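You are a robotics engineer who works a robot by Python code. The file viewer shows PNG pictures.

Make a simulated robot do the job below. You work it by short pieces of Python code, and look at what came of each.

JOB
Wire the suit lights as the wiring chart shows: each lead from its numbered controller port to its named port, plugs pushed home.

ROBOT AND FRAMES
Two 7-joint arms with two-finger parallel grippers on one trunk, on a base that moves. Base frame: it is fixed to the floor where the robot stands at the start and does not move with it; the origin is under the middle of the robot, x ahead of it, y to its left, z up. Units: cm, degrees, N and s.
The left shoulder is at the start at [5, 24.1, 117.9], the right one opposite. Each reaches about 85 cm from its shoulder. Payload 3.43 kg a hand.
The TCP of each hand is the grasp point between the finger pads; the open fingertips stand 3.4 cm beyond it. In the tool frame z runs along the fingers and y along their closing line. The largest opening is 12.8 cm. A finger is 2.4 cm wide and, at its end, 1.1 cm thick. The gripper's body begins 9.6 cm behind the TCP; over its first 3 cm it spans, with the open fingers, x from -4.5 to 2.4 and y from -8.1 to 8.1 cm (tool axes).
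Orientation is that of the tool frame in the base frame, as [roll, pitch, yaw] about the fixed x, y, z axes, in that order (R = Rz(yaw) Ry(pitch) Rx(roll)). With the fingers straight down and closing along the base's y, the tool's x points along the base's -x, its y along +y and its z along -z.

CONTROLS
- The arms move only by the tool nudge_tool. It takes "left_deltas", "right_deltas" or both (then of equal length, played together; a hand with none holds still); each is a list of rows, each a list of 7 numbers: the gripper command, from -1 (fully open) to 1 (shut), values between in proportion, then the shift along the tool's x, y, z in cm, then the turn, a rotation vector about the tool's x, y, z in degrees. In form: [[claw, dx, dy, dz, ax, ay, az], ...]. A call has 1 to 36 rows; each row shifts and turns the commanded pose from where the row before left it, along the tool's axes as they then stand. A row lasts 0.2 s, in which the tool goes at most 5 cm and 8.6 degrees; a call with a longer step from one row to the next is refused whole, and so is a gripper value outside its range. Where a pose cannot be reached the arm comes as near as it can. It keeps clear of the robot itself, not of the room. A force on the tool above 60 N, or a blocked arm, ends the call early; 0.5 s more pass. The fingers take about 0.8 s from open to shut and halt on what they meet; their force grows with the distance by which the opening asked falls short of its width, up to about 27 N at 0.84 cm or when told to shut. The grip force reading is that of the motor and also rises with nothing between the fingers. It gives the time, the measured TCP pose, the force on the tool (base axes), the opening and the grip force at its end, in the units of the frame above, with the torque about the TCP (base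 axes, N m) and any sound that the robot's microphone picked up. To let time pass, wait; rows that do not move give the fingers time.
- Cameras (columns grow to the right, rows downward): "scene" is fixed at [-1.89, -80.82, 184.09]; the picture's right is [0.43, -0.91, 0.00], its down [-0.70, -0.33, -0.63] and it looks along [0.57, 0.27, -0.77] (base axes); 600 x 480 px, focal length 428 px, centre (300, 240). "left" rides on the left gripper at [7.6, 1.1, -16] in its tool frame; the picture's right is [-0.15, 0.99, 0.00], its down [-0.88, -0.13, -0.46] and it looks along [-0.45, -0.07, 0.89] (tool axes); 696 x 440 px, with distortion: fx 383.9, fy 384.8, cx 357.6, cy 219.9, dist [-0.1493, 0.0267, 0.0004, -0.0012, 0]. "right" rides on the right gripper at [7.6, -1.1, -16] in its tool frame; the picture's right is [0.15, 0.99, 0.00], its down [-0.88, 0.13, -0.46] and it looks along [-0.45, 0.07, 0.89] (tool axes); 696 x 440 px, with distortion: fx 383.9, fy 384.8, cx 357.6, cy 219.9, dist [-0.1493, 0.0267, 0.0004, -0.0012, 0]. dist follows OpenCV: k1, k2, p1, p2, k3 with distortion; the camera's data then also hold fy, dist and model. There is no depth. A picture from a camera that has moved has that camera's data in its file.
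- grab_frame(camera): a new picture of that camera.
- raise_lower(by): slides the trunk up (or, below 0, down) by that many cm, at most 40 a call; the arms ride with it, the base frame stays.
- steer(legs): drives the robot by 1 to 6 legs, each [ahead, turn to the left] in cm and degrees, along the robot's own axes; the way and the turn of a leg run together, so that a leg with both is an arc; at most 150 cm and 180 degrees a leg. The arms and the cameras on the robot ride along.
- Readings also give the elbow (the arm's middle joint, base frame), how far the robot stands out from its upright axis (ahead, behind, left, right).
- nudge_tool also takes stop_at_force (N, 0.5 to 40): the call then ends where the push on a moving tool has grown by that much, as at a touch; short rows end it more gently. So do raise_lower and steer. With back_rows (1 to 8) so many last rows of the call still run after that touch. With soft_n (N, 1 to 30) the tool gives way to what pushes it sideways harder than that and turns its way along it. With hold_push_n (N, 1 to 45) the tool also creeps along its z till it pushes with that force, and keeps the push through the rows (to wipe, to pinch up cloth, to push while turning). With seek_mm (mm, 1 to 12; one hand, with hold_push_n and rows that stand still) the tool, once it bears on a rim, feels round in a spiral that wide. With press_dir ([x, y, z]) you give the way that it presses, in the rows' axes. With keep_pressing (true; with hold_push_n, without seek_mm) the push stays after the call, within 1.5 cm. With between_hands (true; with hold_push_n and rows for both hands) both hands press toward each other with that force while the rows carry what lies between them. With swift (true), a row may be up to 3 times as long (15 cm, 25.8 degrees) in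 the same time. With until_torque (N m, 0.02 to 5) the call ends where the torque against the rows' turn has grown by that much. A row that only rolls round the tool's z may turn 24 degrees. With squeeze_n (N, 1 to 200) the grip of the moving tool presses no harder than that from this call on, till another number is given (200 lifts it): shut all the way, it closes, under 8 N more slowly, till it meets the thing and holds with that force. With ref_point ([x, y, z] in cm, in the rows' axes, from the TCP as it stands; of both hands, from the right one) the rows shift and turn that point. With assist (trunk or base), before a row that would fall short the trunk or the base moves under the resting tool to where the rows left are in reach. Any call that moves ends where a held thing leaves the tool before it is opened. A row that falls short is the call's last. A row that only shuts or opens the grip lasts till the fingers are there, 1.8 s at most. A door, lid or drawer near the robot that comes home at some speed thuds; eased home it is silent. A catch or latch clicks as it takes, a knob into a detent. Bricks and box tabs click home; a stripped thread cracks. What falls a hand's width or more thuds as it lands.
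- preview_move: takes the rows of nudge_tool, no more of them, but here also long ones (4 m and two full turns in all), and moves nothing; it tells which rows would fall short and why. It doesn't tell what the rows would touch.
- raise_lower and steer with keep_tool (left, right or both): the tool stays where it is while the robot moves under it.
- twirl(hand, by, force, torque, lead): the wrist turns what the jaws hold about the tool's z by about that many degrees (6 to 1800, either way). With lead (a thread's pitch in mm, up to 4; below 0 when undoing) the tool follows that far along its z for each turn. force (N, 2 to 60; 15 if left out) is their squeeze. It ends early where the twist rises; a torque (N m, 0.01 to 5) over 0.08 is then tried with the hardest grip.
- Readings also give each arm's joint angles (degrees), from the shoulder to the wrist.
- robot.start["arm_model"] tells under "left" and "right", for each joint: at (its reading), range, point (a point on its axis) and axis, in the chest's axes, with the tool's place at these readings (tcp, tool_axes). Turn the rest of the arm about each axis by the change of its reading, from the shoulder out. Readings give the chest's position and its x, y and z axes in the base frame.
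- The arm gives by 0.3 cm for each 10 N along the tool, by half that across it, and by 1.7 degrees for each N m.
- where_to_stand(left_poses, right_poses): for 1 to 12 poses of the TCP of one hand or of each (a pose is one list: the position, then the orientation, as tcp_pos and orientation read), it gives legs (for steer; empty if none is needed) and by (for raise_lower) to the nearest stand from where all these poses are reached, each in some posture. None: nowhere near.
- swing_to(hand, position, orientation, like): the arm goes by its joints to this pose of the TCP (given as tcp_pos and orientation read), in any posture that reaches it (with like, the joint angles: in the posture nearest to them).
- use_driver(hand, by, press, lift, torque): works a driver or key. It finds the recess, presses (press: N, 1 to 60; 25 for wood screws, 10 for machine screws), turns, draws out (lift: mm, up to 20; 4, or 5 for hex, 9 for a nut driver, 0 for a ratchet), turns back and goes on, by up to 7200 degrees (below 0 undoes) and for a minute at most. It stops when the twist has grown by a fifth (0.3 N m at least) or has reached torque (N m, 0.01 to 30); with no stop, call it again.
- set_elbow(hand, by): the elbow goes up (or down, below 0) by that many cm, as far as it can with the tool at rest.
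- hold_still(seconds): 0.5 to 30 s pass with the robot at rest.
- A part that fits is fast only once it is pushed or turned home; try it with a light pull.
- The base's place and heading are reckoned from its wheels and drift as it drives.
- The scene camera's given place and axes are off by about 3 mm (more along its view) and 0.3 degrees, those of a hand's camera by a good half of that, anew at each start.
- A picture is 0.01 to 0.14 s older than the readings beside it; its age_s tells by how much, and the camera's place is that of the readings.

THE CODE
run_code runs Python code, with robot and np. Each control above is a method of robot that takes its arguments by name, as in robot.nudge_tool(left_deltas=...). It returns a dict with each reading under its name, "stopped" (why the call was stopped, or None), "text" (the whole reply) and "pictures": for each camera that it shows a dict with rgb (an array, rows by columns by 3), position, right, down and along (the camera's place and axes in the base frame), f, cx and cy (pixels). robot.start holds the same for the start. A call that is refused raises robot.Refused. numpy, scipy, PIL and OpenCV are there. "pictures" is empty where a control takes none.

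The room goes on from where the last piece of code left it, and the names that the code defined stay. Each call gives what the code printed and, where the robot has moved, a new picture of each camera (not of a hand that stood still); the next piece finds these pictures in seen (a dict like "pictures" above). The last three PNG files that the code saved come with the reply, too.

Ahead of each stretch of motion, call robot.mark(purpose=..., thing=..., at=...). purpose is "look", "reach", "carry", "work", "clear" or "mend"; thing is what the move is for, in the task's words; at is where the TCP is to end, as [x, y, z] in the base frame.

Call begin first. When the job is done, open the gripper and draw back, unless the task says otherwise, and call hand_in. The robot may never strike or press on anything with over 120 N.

Request:
begin()

```text
The code runs in /workdir/runs/start0.
time_s: 0.0
left_tcp_pos: [36.83, -5.45, 123.36]
left_orientation: [-179.9, 0.0, -179.9]
left_contact_force: [-0.4, 0.0, -0.8]
left_moment: [0.04, 0.0, -0.01]
left_grip_width: 12.8
left_grasp_force: 0.1
left_joint angles: [126.3, -0.5, -81.1, 70.0, -57.1, 108.4, -101.1]
left_elbow: [29.92, 22.0, 136.68]
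right_tcp_pos: [30.42, -31.86, 127.95]
right_orientation: [-179.9, 0.2, 179.9]
right_contact_force: [-0.3, -0.6, -0.8]
right_moment: [-0.01, 0.0, -0.02]
right_grip_width: 12.8
right_grasp_force: 0.0
right_joint angles: [-4.5, 129.7, 44.8, 98.2, -40.7, 112.9, -142.9]
right_elbow: [8.25, -47.22, 138.65]
trunk travel left (down, up): [-35.0, 5.1]
robot x, y, heading: [-0.06, -0.17, 0.2]
stands out: [41.4, 28.0, 29.2, 54.5]
chest position: [0.04, -0.02, 117.89]
chest axes: [[1.0, 0.0, 0.0], [0.0, 1.0, 0.0], [0.0, 0.0, 1.0]]
at 0 s; pictures: scene, right, left
```

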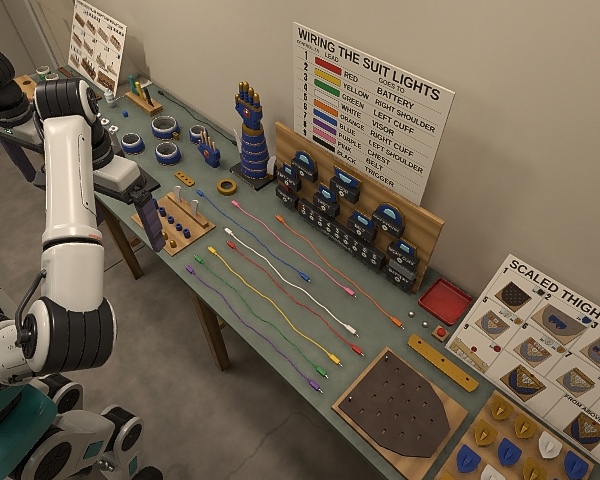

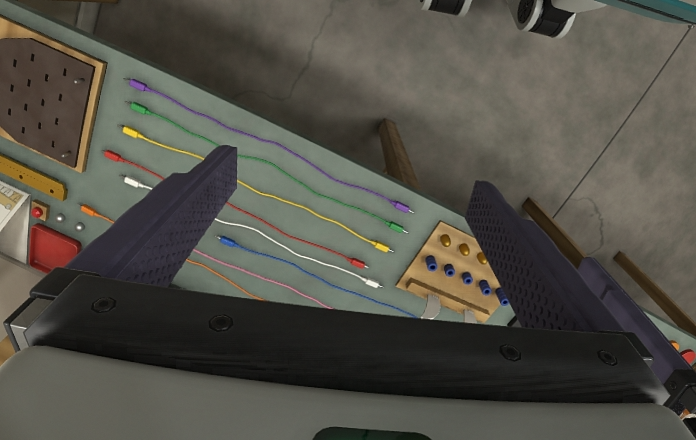

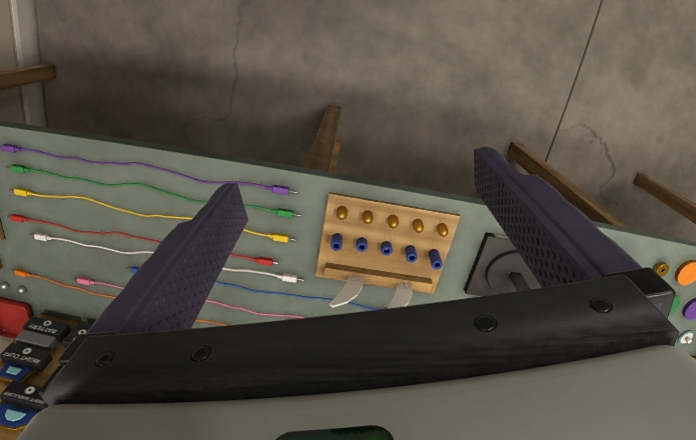

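```python
from PIL import Image
import cv2, os
print(os.getcwd())
print(robot.start.keys())
S=robot.start['pictures']
for k,p in S.items():
    print(k,{a:(b if a!='rgb' else b.shape) for a,b in p.items()})
print(robot.start['arm_model'])
def crop(p,box,s,name):
    im=Image.fromarray(p['rgb'] if isinstance(p,dict) else p).crop(box)
    im=im.resize((int(im.width*s),int(im.height*s)),Image.BICUBIC); im.save(name)
crop(S['scene'],(280,10,470,210),5,'a.png')
crop(S['scene'],(260,130,450,310),6,'b.png')
crop(S['scene'],(170,170,430,410),4,'c.png')
```

```text
/workdir/runs/start0
dict_keys(['stopped', 'text', 'time_s', 'left_tcp_pos', 'left_orientation', 'left_contact_force', 'left_moment', 'left_grip_width', 'left_grasp_force', 'left_joint angles', 'left_elbow', 'right_tcp_pos', 'right_orientation', 'right_contact_force', 'right_moment', 'right_grip_width', 'right_grasp_force', 'right_joint angles', 'right_elbow', 'trunk travel left (down, up)', 'robot x, y, heading', 'stands out', 'chest position', 'chest axes', 'pictures', 'arm_model'])
scene {'position': array([ -1.89, -80.82, 184.09]), 'right': array([ 0.4252, -0.9051,  0.    ]), 'down': array([-0.701 , -0.3294, -0.6325]), 'along': array([ 0.5725,  0.269 , -0.7746]), 'f': 427.9, 'cx': 300.0, 'cy': 240.0, 'age_s': 0.051, 'rgb': (480, 600, 3)}
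right {'position': array([ 22.9 , -33.06, 144.04]), 'right': array([-1.448e-01,  9.895e-01, -5.000e-04]), 'down': array([0.8801, 0.129 , 0.457 ]), 'along': array([ 0.4522,  0.0658, -0.8894]), 'f': 383.9, 'cx': 357.6, 'cy': 219.9, 'fy': 384.8, 'dist': array([-0.1493,  0.0267,  0.0004, -0.0012,  0.    ]), 'model': 'radial', 'age_s': 0.038, 'rgb': (440, 696, 3)}
left {'position': array([ 29.36,  -4.28, 139.38]), 'right': array([ 1.474e-01,  9.890e-01, -6.000e-04]), 'down': array([ 0.8817, -0.131 ,  0.4532]), 'along': array([ 0.4482, -0.0673, -0.8914]), 'f': 383.9, 'cx': 357.6, 'cy': 219.9, 'fy': 384.8, 'dist': array([-0.1493,  0.0267,  0.0004, -0.0012,  0.    ]), 'model': 'radial', 'age_s': 0.055, 'rgb': (440, 696, 3)}
{'left': {'at': [126.26, -0.45, -81.05, 70.03, -57.13, 108.36, -101.14], 'range': [[-66.0, 170.0], [-23.0, 147.0], [-147.0, 147.0], [2.0, 144.0], [-164.0, 164.0], [-115.0, 115.0], [-172.0, 172.0]], 'point': [[5.0, 17.68, 0.0], [5.0, 24.12, 0.0], [12.5, 24.04, 5.5], [29.8, 21.89, 18.58], [33.14, 13.61, 22.63], [36.87, -5.38, 29.07], [36.87, -5.38, 23.57]], 'axis': [[0.0, -1.0, 0.0], [-0.5915, 0.0, 0.8063], [-0.8063, 0.0079, -0.5914], [0.5833, -0.1555, -0.7972], [-0.1829, 0.9311, -0.3155], [0.9813, 0.1926, -0.0004], [0.0003, 0.0006, 1.0]], 'slides': [False, False, False, False, False, False, False], 'tcp': [36.86, -5.4, 5.47], 'tool_axes': [[-1.0, 0.0006, 0.0003], [0.0006, 1.0, -0.0006], [-0.0003, -0.0006, -1.0]]}, 'right': {'at': [-4.47, 129.67, 44.82, 98.16, -40.69, 112.88, -142.92], 'range': [[-66.0, 170.0], [-23.0, 147.0], [-147.0, 147.0], [2.0, 144.0], [-164.0, 164.0], [-115.0, 115.0], [-172.0, 172.0]], 'point': [[5.0, -17.67, 0.0], [5.0, -24.11, 0.0], [5.46, -31.27, 5.92], [8.04, -47.08, 20.7], [15.41, -43.15, 25.85], [30.4, -31.83, 33.81], [30.41, -31.83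, 28.31]], 'axis': [[0.0, -1.0, 0.0], [-0.997, 0.0, 0.0779], [0.0498, -0.7697, 0.6364], [-0.6602, 0.4528, 0.5992], [0.7348, 0.5547, 0.3904], [-0.6021, 0.7984, -0.0013], [0.0022, 0.0, -1.0]], 'slides': [False, False, False, False, False, False, False], 'tcp': [30.45, -31.83, 10.21], 'tool_axes': [[-1.0, 0.001, -0.0022], [0.001, 1.0, 0.0], [0.0022, 0.0, -1.0]]}}
at 0 s; pictures: a.png, b.png, c.png
```

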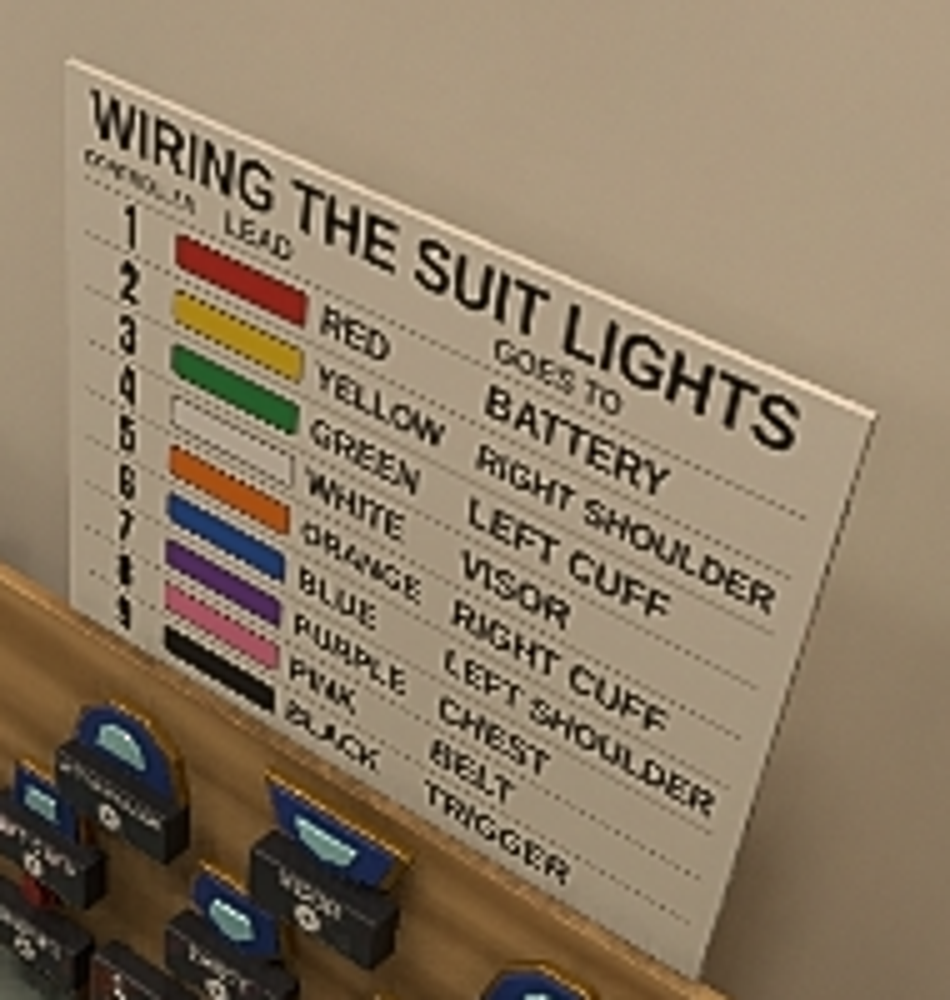

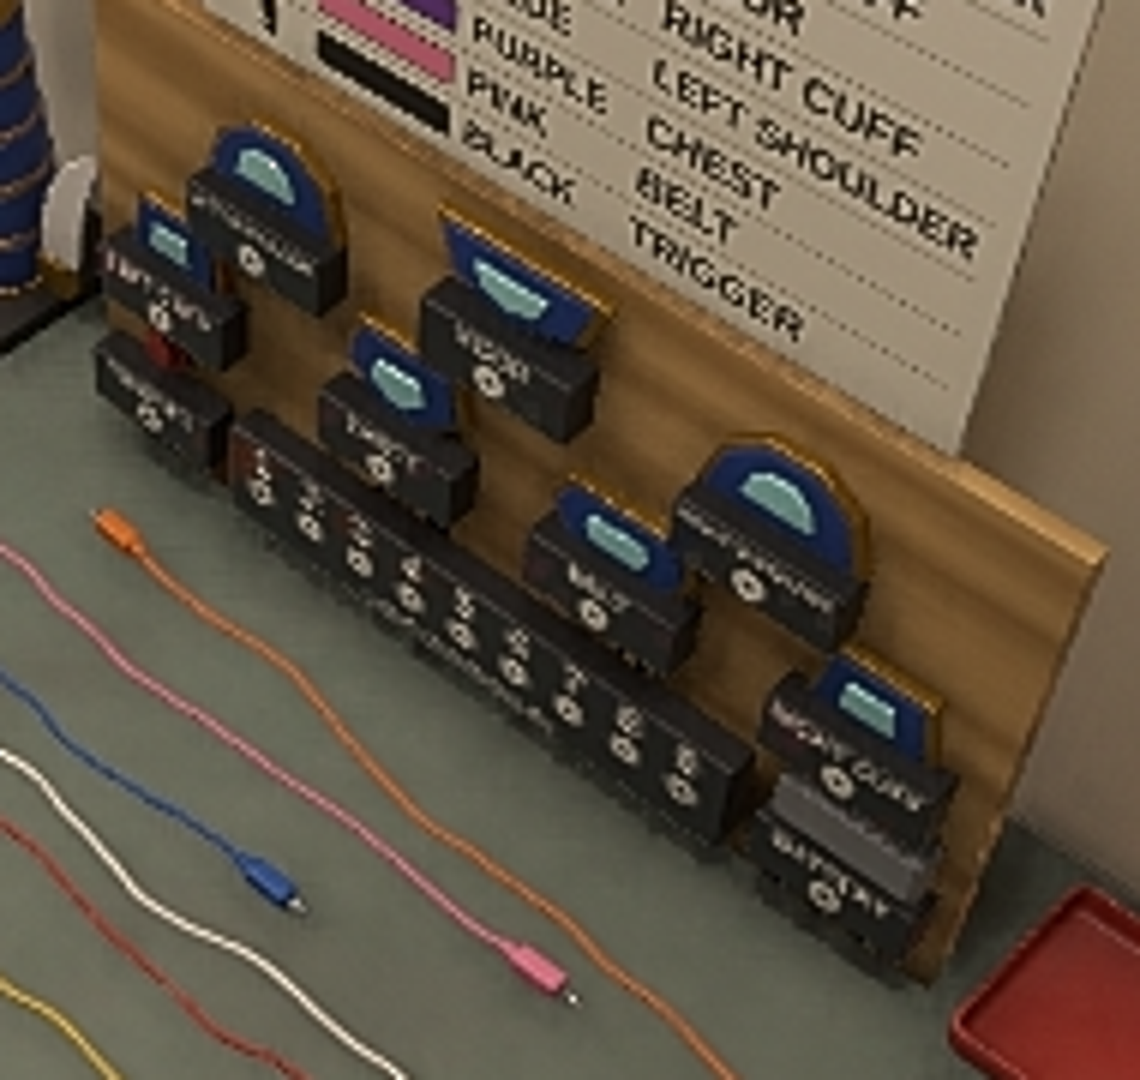

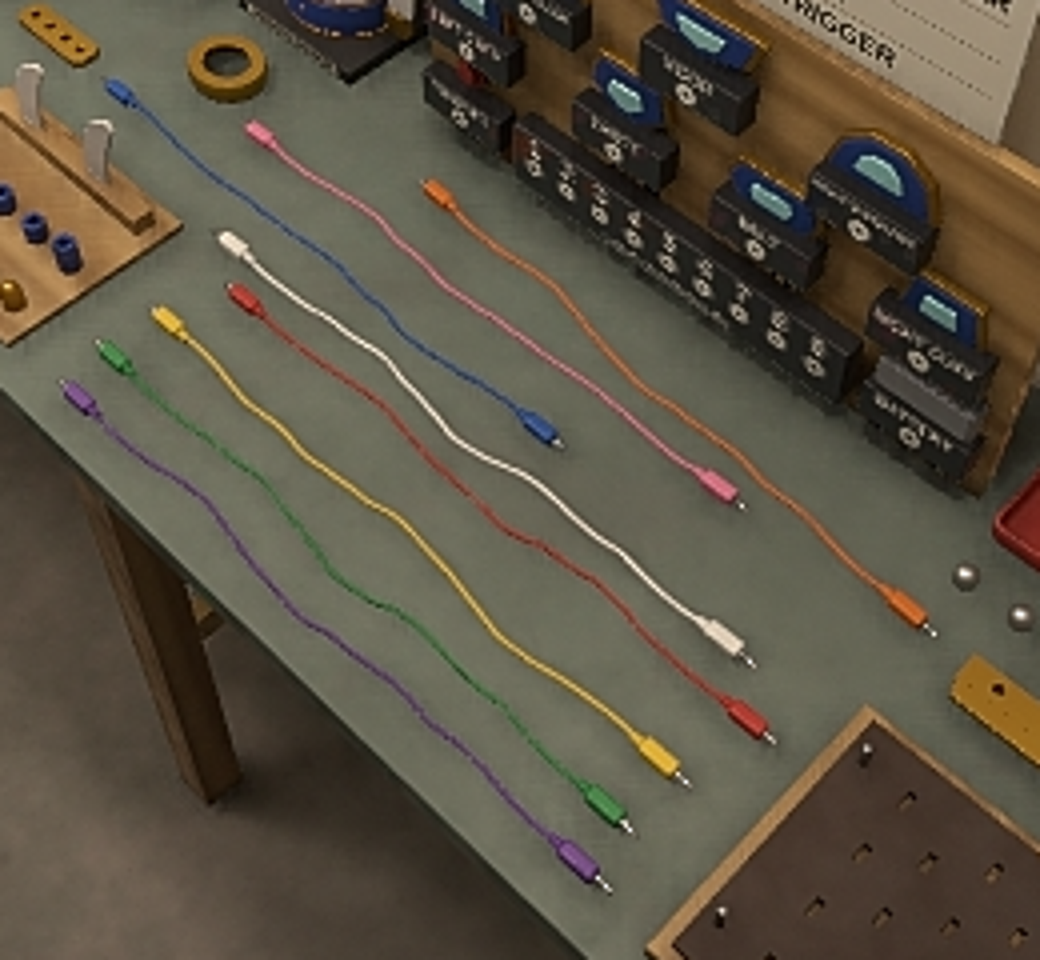

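```python
crop(S['scene'],(100,60,290,220),6,'a.png')
crop(S['left'],(0,100,348,440),3,'b.png')
crop(S['right'],(0,40,440,330),2.6,'c.png')
```

```text
at 0 s; pictures: a.png, b.png, c.png
```

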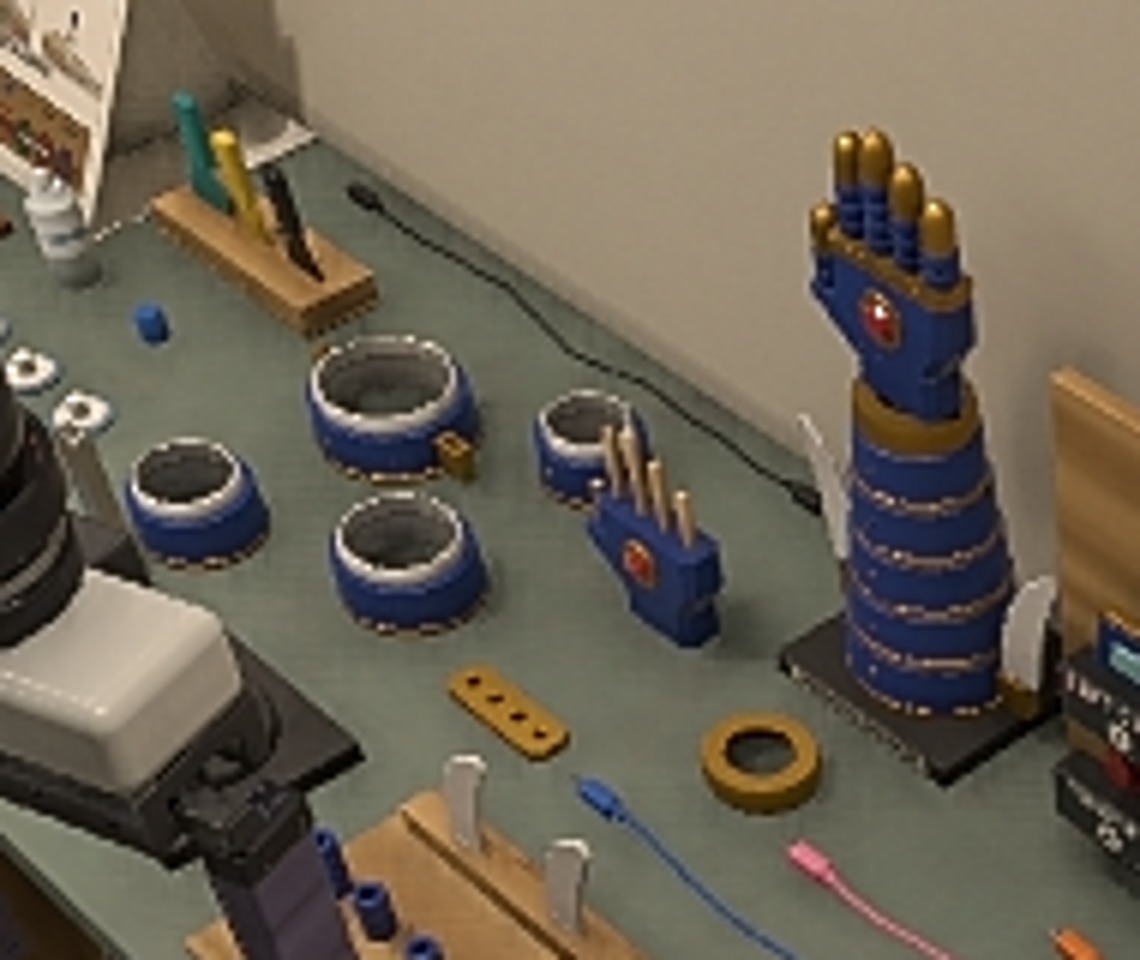

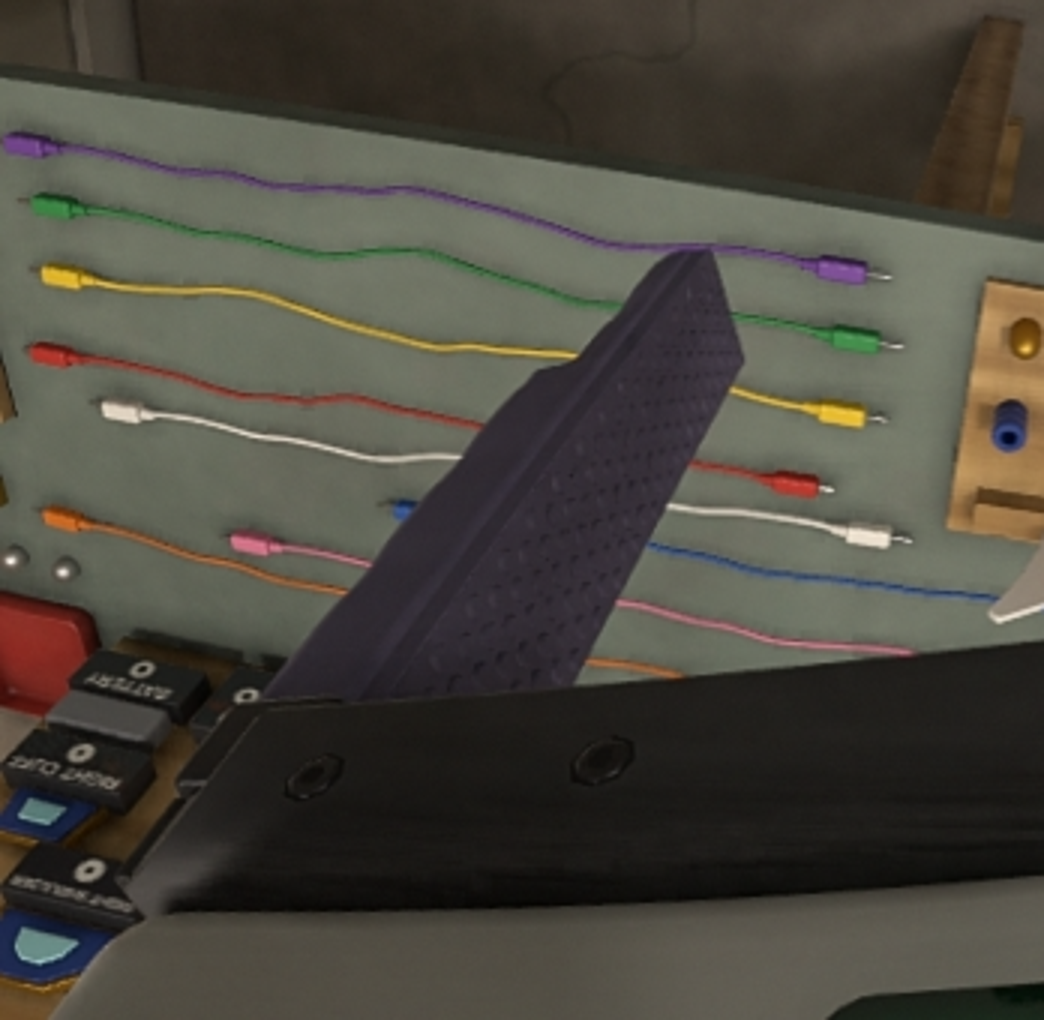

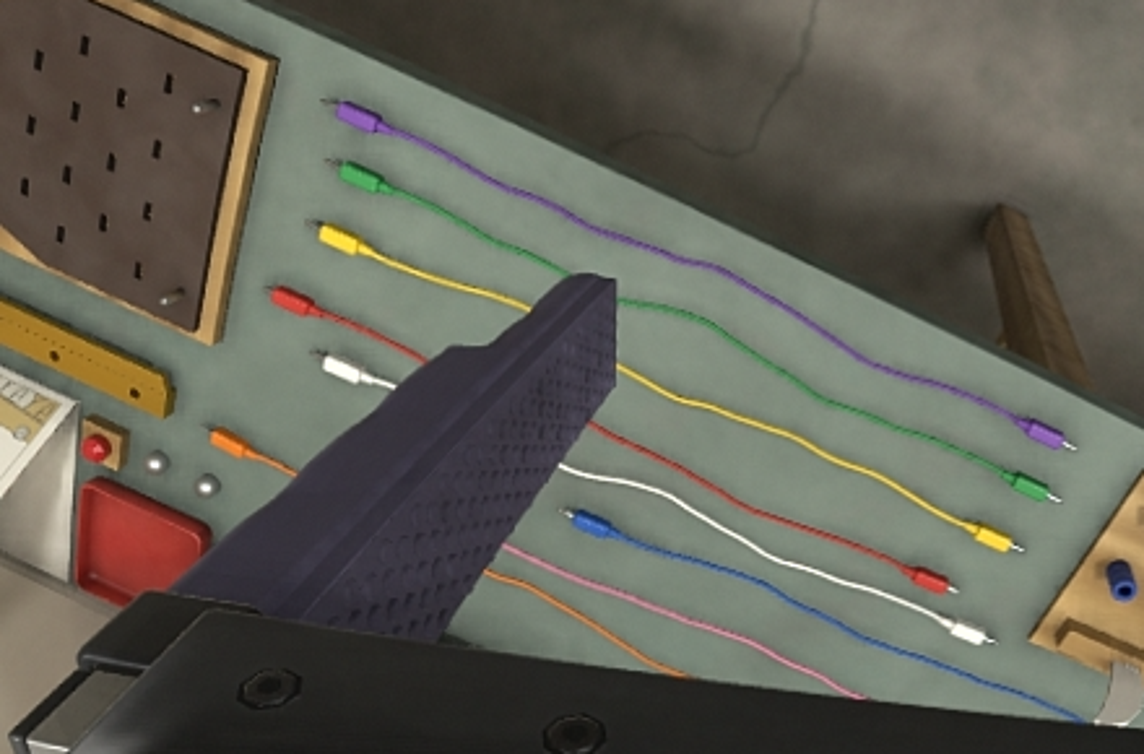

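```python
from scipy.spatial.transform import Rotation as Rot
np.set_printoptions(precision=2,suppress=True,linewidth=150)
def ray(p,u,v):
    if 'dist' in p:
        K=np.array([[p['f'],0,p['cx']],[0,p['fy'],p['cy']],[0,0,1.]])
        q=cv2.undistortPointsIter(np.array([[[u,v]]],float),K,np.array(p['dist'],float),None,None,(3,100,1e-10))[0,0]
        x,y=q
    else:
        x,y=(u-p['cx'])/p['f'],(v-p['cy'])/p['f']
    d=x*np.array(p['right'])+y*np.array(p['down'])+np.array(p['along'])
    return np.array(p['position'],float),d/np.linalg.norm(d)
def proj(p,X):
    X=np.asarray(X,float); d=X-np.array(p['position'])
    x,y,z=d@np.array(p['right']),d@np.array(p['down']),d@np.array(p['along'])
    x=x/z;y=y/z
    if 'dist' in p:
        k1,k2,p1,p2,k3=p['dist']; r2=x*x+y*y; s=1+k1*r2+k2*r2*r2
        xd=x*s+2*p1*x*y+p2*(r2+2*x*x); yd=y*s+p1*(r2+2*y*y)+2*p2*x*y
        return np.stack([p['f']*xd+p['cx'],p['fy']*yd+p['cy']],-1)
    return np.stack([p['f']*x+p['cx'],p['f']*y+p['cy']],-1)
def tri(obs):
    A=np.zeros((3,3));b=np.zeros(3);rs=[]
    for p,u,v in obs:
        o,d=ray(p,u,v);M=np.eye(3)-np.outer(d,d);A+=M;b+=M@o;rs.append((o,M))
    X=np.linalg.solve(A,b)
    return X,np.array([np.linalg.norm(M@(X-o)) for o,M in rs])
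def onz(p,u,v,z):
    o,d=ray(p,u,v);return o+d*(z-o[2])/d[2]
def onplane(p,u,v,P0,n):
    o,d=ray(p,u,v);return o+d*((P0-o)@n)/(d@n)
sc,L0,R0=S['scene'],S['left'],S['right']
# (scene c.png x4 from 170,170), (left b x3 from 0,100), (right x2.6 from 0,40)
def s4(u,v): return (sc,170+u/4-.5,170+v/4-.5)
def l3(u,v): return (L0,u/3-.5,100+v/3-.5)
def r26(u,v): return (R0,u/2.6-.5,40+v/2.6-.5)
pts={'purpleR':[s4(578,860),l3(27,145),r26(358,116)],
'greenR':[s4(605,805),l3(52,206),r26(361,177)],
'yellowR':[s4(658,757),l3(62,276),r26(339,238)],
'redR':[s4(748,719),l3(51,354),r26(291,301)],
'whiteR':[s4(725,637),l3(121,411),r26(342,367)],
'orangeR':[s4(908,607),l3(62,518),r26(230,442)],
'pinkR':[s4(718,487),l3(250,543)],
'blueR':[s4(540,428),r26(591,524)],
'purpleL':[s4(78,397),l3(842,269),r26(1045,433)],
'greenL':[s4(113,356),l3(856,340),r26(1031,486)],
'yellowL':[s4(168,321),l3(842,413),r26(994,538)],
'redL':[s4(243,298),l3(795,484),r26(931,580)],
'whiteL':[s4(233,244),l3(868,535),r26(968,632)],
'BATT':[(sc,260+824/6-.5,130+895/6-.5),l3(143,669)],
'RCUFF':[(sc,260+838/6-.5,130+782/6-.5),l3(81,752)],
'RSH':[(sc,260+748/6-.5,130+584/6-.5),l3(90,870)],
'9':[(sc,260+682/6-.5,130+789/6-.5),l3(246,696)],
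}
for k,o in pts.items(): print(k,*tri(o))
```

```text
purpleR [ 35.03 -67.69  81.22] [0.54 0.39 0.4 ]
greenR [ 38.88 -67.77  81.32] [0.54 0.34 0.35]
yellowR [ 43.16 -69.58  81.38] [0.54 0.38 0.4 ]
redR [ 48.08 -73.79  81.22] [0.53 0.34 0.41]
whiteR [ 52.67 -70.38  81.39] [0.4  0.35 0.34]
orangeR [ 60.05 -80.65  81.24] [0.36 0.28 0.28]
pinkR [ 63.56 -65.57  81.22] [0.38 0.38]
blueR [ 62.03 -52.33  82.23] [0.29 0.29]
purpleL [ 50.76 -20.53  81.33] [0.52 0.35 0.47]
greenL [ 55.   -20.73  81.38] [0.51 0.39 0.45]
yellowL [ 59.52 -22.64  81.45] [0.48 0.33 0.43]
redL [ 63.82 -26.66  81.51] [0.45 0.36 0.44]
whiteL [ 68.11 -23.14  81.54] [0.41 0.32 0.45]
BATT [ 70.74 -76.7   84.85] [0.32 0.32]
RCUFF [ 71.06 -75.8   92.76] [0.32 0.32]
RSH [ 73.22 -69.62 100.77] [0.25 0.25]
9 [ 73.42 -68.75  85.26] [0.31 0.31]
at 0 s; pictures: none, as the robot has not moved
```

```python
P={k:tri(o)[0] for k,o in pts.items()}
for c in ['purple','green','yellow','red','white']:
    d=P[c+'L']-P[c+'R']; print(c,np.degrees(np.arctan2(d[0],d[1])),np.linalg.norm(d))
# bench front edge
e=[onz(L0,*l3(*q)[1:],80.7) for q in [(0,79),(500,152),(1040,240)]]+[onz(R0,*r26(*q)[1:],80.7) for q in [(240,0),(700,212),(1140,428)]]+[onz(sc,*s4(*q)[1:],80.7) for q in [(0,385),(590,958)]]
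e=np.array(e);print(e)
for a,b in [(0,2),(3,5),(7,6)]:
    d=e[b]-e[a];print(np.degrees(np.arctan2(d[0],d[1])))
th=np.radians(-18.4)
ns=np.array([np.cos(th),np.sin(th),0]);nt=np.array([-np.sin(th),np.cos(th),0]);nz=np.array([0,0,1.])
def B(X): X=np.asarray(X);return np.stack([X@ns,X@nt,X[...,2]],-1)
def W(s,t,z): return s*ns+t*nt+z*nz
print(B(e))
for k in P: print(k,B(P[k]), B(onz(*pts[k][0],81.3)))
def s6(u,v): return (sc,260+u/6-.5,130+v/6-.5)
pp={'TRIG':(151,416),'1':(261,490),'2':(310,526),'3':(359,561),'4':(409,597),'5':(461,633),'6':(514,671),'7':(568,709),'8':(624,749),'9':(682,789),'BATT':(824,895),'LCUFF':(160,316),'CHEST':(381,468),'BELT':(593,614),'RCUFF':(838,782),'LSH':(251,262),'VISOR':(489,381),'RSH':(748,584)}
for k,q in pp.items(): print(k,B(onplane(*s6(*q),91.4*ns,ns)))
def a6(u,v): return (sc,100+u/6-.5,60+v/6-.5)
for k,q,z in [('blackFar',(365,197),81.3),('blackNear',(806,494),81.3),('b1',(500,282),81),('b2',(575,357),81),('b3',(640,382),81),('back0',(320,140),80.7),('back1',(560,298),80.7),('back2',(795,455),80.7),
  ('gbaseL',(783,665),80.7),('gbaseF',(945,785),80.7),('hand',(680,645),80.7),('cuff1',(590,480),80.7),('cuff2',(395,440),80.7),('cuff3',(408,590),80.7),('cuff4',(198,530),80.7),('ring',(762,772),80.7),('holderA',(305,335),80.7),('holderB',(378,298),80.7),('holderC',(152,222),80.7),('blueL',(597,797),81.3),('pinkL',(810,860),81.3),('orangeL',(1075,948),81.3),('blade1',(468,845),82),('blade2',(568,930),82)]:
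    print(k,B(onz(*a6(*q),z)))
print('panel top', B(onplane(*s6(1108,552),95.5*ns,ns)),B(onplane(*a6(1062,370),95.5*ns,ns)),'foot',B(onz(*s6(935,985),80.7)))
crop(sc,(140,70,270,170),9,'a.png')
```

```text
purple 18.440605162802832 49.71999562199274
green 18.912918006989823 49.72615204432766
yellow 19.212192450609077 49.707520333109954
red 18.466889468934827 49.69276449304759
white 18.100938643046554 49.70325089500124
[[ 31.41 -67.85  80.7 ]
 [ 41.65 -37.74  80.7 ]
 [ 51.3   -9.47  80.7 ]
 [ 28.56 -76.24  80.7 ]
 [ 38.98 -45.68  80.7 ]
 [ 49.76 -14.29  80.7 ]
 [ 49.08 -14.    80.7 ]
 [ 29.65 -70.43  80.7 ]]
18.810408636602215
18.892422141384415
18.997947314006115
[[ 51.22 -54.47  80.7 ]
 [ 51.43 -22.66  80.7 ]
 [ 51.66   7.21  80.7 ]
 [ 51.17 -63.32  80.7 ]
 [ 51.4  -31.04  80.7 ]
 [ 51.73   2.15  80.7 ]
 [ 50.99   2.21  80.7 ]
 [ 50.37 -57.47  80.7 ]]
purpleR [ 54.61 -53.17  81.22] [ 54.02 -53.15  81.3 ]
greenR [ 58.29 -52.03  81.32] [ 57.73 -52.04  81.3 ]
yellowR [ 62.92 -52.4   81.38] [ 62.38 -52.38  81.3 ]
redR [ 68.91 -54.84  81.22] [ 68.3  -54.89  81.3 ]
whiteR [ 72.19 -50.15  81.39] [ 71.8  -50.13  81.3 ]
orangeR [ 82.44 -57.57  81.24] [ 81.99 -57.62  81.3 ]
pinkR [ 81.   -42.15  81.22] [ 80.53 -42.35  81.3 ]
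blueR [ 75.37 -30.07  82.23] [ 75.54 -29.79  81.3 ]
purpleL [54.64 -3.46 81.33] [54.14 -3.31 81.3 ]
greenL [58.73 -2.31 81.38] [58.25 -2.17 81.3 ]
yellowL [63.62 -2.69 81.45] [63.19 -2.55 81.3 ]
redL [68.97 -5.15 81.51] [68.59 -4.97 81.3 ]
whiteL [71.93 -0.45 81.54] [71.62 -0.23 81.3 ]
BATT [ 91.34 -50.45  84.85] [ 93.36 -49.63  81.3 ]
RCUFF [ 91.35 -49.49  92.76] [ 99.41 -46.18  81.3 ]
RSH [ 91.45 -42.95 100.77] [106.91 -35.11  81.3 ]
9 [ 91.37 -42.06  85.26] [ 93.71 -40.81  81.3 ]
TRIG [91.4  -6.04 85.02]
1 [ 91.4  -14.21  85.2 ]
2 [ 91.4  -17.72  85.04]
3 [ 91.4  -21.15  84.97]
4 [ 91.4  -24.58  84.87]
5 [ 91.4  -28.06  84.88]
6 [ 91.4  -31.53  84.79]
7 [ 91.4  -34.99  84.76]
8 [ 91.4  -38.49  84.68]
9 [ 91.4  -42.02  84.7 ]
BATT [ 91.4  -50.41  84.2 ]
LCUFF [91.4  -7.01 92.97]
CHEST [ 91.4  -22.24  92.68]
BELT [ 91.4  -35.52  92.42]
RCUFF [ 91.4  -49.47  92.18]
LSH [ 91.4  -13.44 100.64]
VISOR [ 91.4  -28.18 102.65]
RSH [ 91.4  -42.97 100.46]
blackFar [102.62  81.    81.3 ]
blackNear [102.18  32.2   81.3 ]
b1 [103.13  65.75  81.  ]
b2 [101.32  54.95  81.  ]
b3 [102.58  49.56  81.  ]
back0 [105.21  90.73  80.7 ]
back1 [105.07  61.58  80.7 ]
back2 [104.79  36.41  80.7 ]
gbaseL [90.98 21.45 80.7 ]
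gbaseF [90.69  6.87 80.7 ]
hand [87.87 27.34 80.7 ]
cuff1 [94.   43.99 80.7 ]
cuff2 [87.81 56.56 80.7 ]
cuff3 [79.55 43.47 80.7 ]
cuff4 [73.83 57.89 80.7 ]
ring [84.14 15.31 80.7 ]
holderA [90.41 70.7  80.7 ]
holderB [96.38 70.72 80.7 ]
holderC [90.7  90.28 80.7 ]
blueL [76.  20.  81.3]
pinkL [81.07  7.45 81.3 ]
orangeL [86.59 -7.94 81.3 ]
blade1 [68.36 21.51 82.  ]
blade2 [68.23 12.35 82.  ]
panel top [ 95.5  -55.7  109.05] [ 95.5    0.44 109.49] foot [ 93.18 -56.25  80.7 ]
at 0 s; pictures: a.png
```

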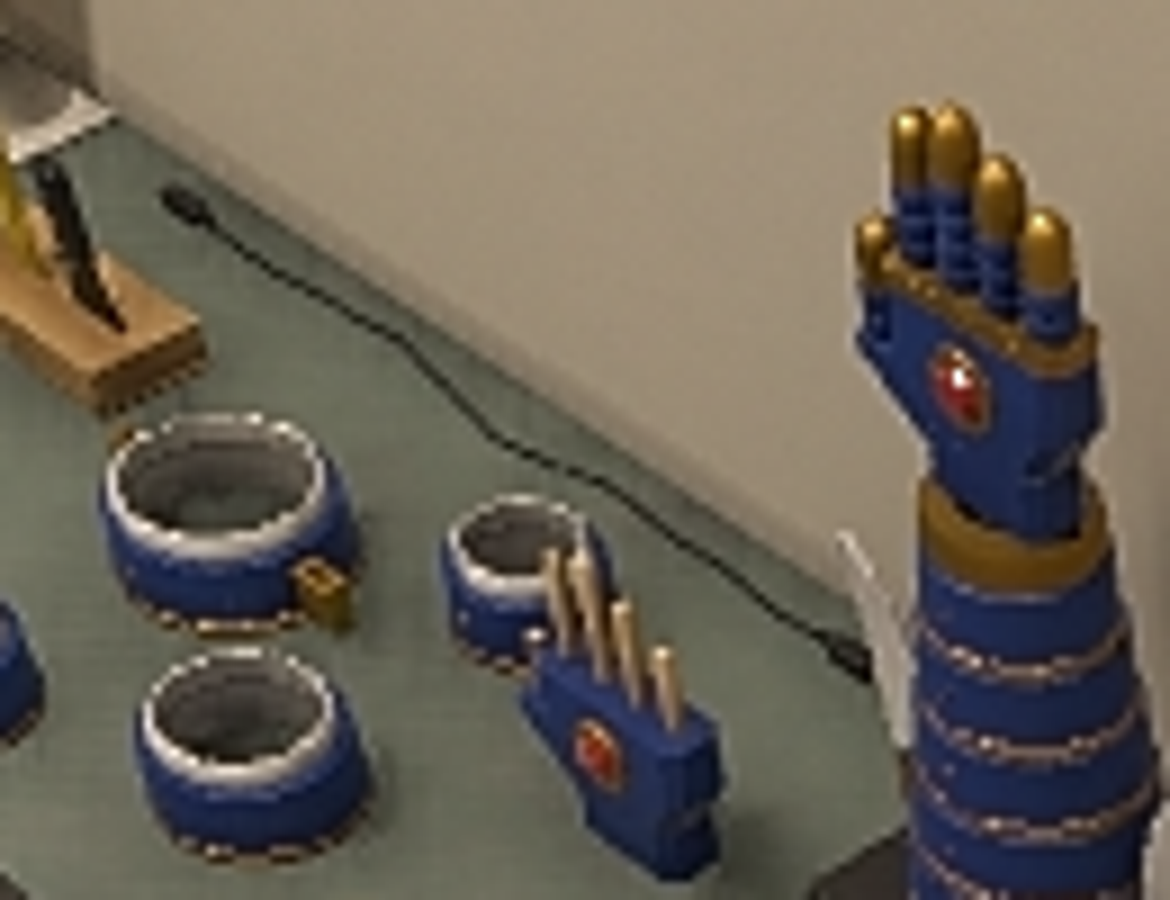

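```python
import time
th=np.radians(-18.85)
ns=np.array([np.cos(th),np.sin(th),0]);nt=np.array([-np.sin(th),np.cos(th),0])
AM=robot.start['arm_model']
def rv(a,ang):
    K=np.array([[0,-a[2],a[1]],[a[2],0,-a[0]],[-a[1],a[0],0]]);return np.eye(3)+np.sin(ang)*K+(1-np.cos(ang))*K@K
MM={h:dict(at=np.array(AM[h]['at']),pt=np.array(AM[h]['point']),ax=np.array([np.array(a)/np.linalg.norm(a) for a in AM[h]['axis']]),rg=np.array(AM[h]['range']),tcp=np.array(AM[h]['tcp']),R=np.array(AM[h]['tool_axes']).T) for h in AM}
def fk(h,q,full=False):
    m=MM[h];R=np.eye(3);p=np.zeros(3);ps=[];axs=[]
    for i in range(7):
        ps.append(R@m['pt'][i]+p);axs.append(R@m['ax'][i])
        r=rv(m['ax'][i],np.radians(q[i]-m['at'][i]))
        p=p+R@(m['pt'][i]-r@m['pt'][i]);R=R@r
    T=R@m['tcp']+p;Rt=R@m['R']
    return (T,Rt,np.array(ps),np.array(axs)) if full else (T,Rt)
for h in MM:
    T,R_,ps,_=fk(h,MM[h]['at'],True);print(h,np.linalg.norm(np.diff(np.vstack([ps,T]),axis=0),axis=1))
    T,R_,ps,ax=fk(h,np.zeros(7),True);print(T,R_,ps,ax,sep='\n')
def a9(u,v): return (sc,140+u/9-.5,70+v/9-.5)
for q in [(120,112),(400,295),(830,590),(400,272),(200,140),(800,545),(185,205),(845,658),(92,75)]: print(q,B(onz(*a9(*q),80.7)))
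print('legs',B(onz(sc,222,371,0)),B(onz(sc,137,280,0)),B(onz(L0,334,106,0)),B(onz(R0,385,120,0)))
print('wheels',onz(R0,447,14,8),onz(R0,547,36,8),onz(sc,140,425,8),onz(sc,160,470,8))
crop(sc,(0,180,260,480),3.5,'a.png')
crop(sc,(380,220,600,420),5,'b.png')
crop(R0,(350,0,696,220),3,'c.png')
```

```text
left [ 6.44  9.3  21.79  9.8  20.4   5.5  18.1 ]
[  5.   24.1 -84.6]
[[-1.  0.  0.]
 [ 0.  1.  0.]
 [-0.  0. -1.]]
[[  5.    17.68   0.  ]
 [  5.    24.12   0.  ]
 [  5.    24.11  -9.3 ]
 [  7.    24.12 -31.  ]
 [  5.01  24.11 -40.6 ]
 [  5.    24.11 -61.  ]
 [  5.01  24.11 -66.5 ]]
[[ 0. -1.  0.]
 [ 1.  0.  0.]
 [ 0.  0.  1.]
 [-0. -1. -0.]
 [-0. -0.  1.]
 [-0. -1. -0.]
 [-0. -0.  1.]]
right [ 6.44  9.3  21.8   9.81 20.4   5.5  18.1 ]
[  5.   -24.11 -84.61]
[[-1.  0.  0.]
 [ 0.  1. -0.]
 [-0. -0. -1.]]
[[  5.   -17.67   0.  ]
 [  5.   -24.11   0.  ]
 [  5.   -24.11  -9.3 ]
 [  7.   -24.11 -31.01]
 [  4.99 -24.11 -40.61]
 [  5.   -24.11 -61.01]
 [  5.   -24.11 -66.51]]
[[ 0. -1.  0.]
 [-1.  0. -0.]
 [ 0. -0. -1.]
 [-0. -1.  0.]
 [ 0. -0. -1.]
 [-0. -1.  0.]
 [ 0. -0. -1.]]
(120, 112) [104.91  92.18  80.7 ]
(400, 295) [105.02  69.17  80.7 ]
(830, 590) [104.54  37.45  80.7 ]
(400, 272) [106.17  70.73  80.7 ]
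(200, 140) [106.2   87.18  80.7 ]
(800, 545) [105.69  40.84  80.7 ]
(185, 205) [102.38  82.86  80.7 ]
(845, 658) [101.95  33.4   80.7 ]
(92, 75) [105.88  96.11  80.7 ]
legs [54.31  0.07  0.  ] [54.82 69.34  0.  ] [55.47  1.58  0.  ] [56.02 -0.21  0.  ]
wheels [13.24 -4.99  8.  ] [13.15 30.74  8.  ] [16.67 -2.69  8.  ] [  7.05 -19.51   8.  ]
at 0 s; pictures: a.png, b.png, c.png
```

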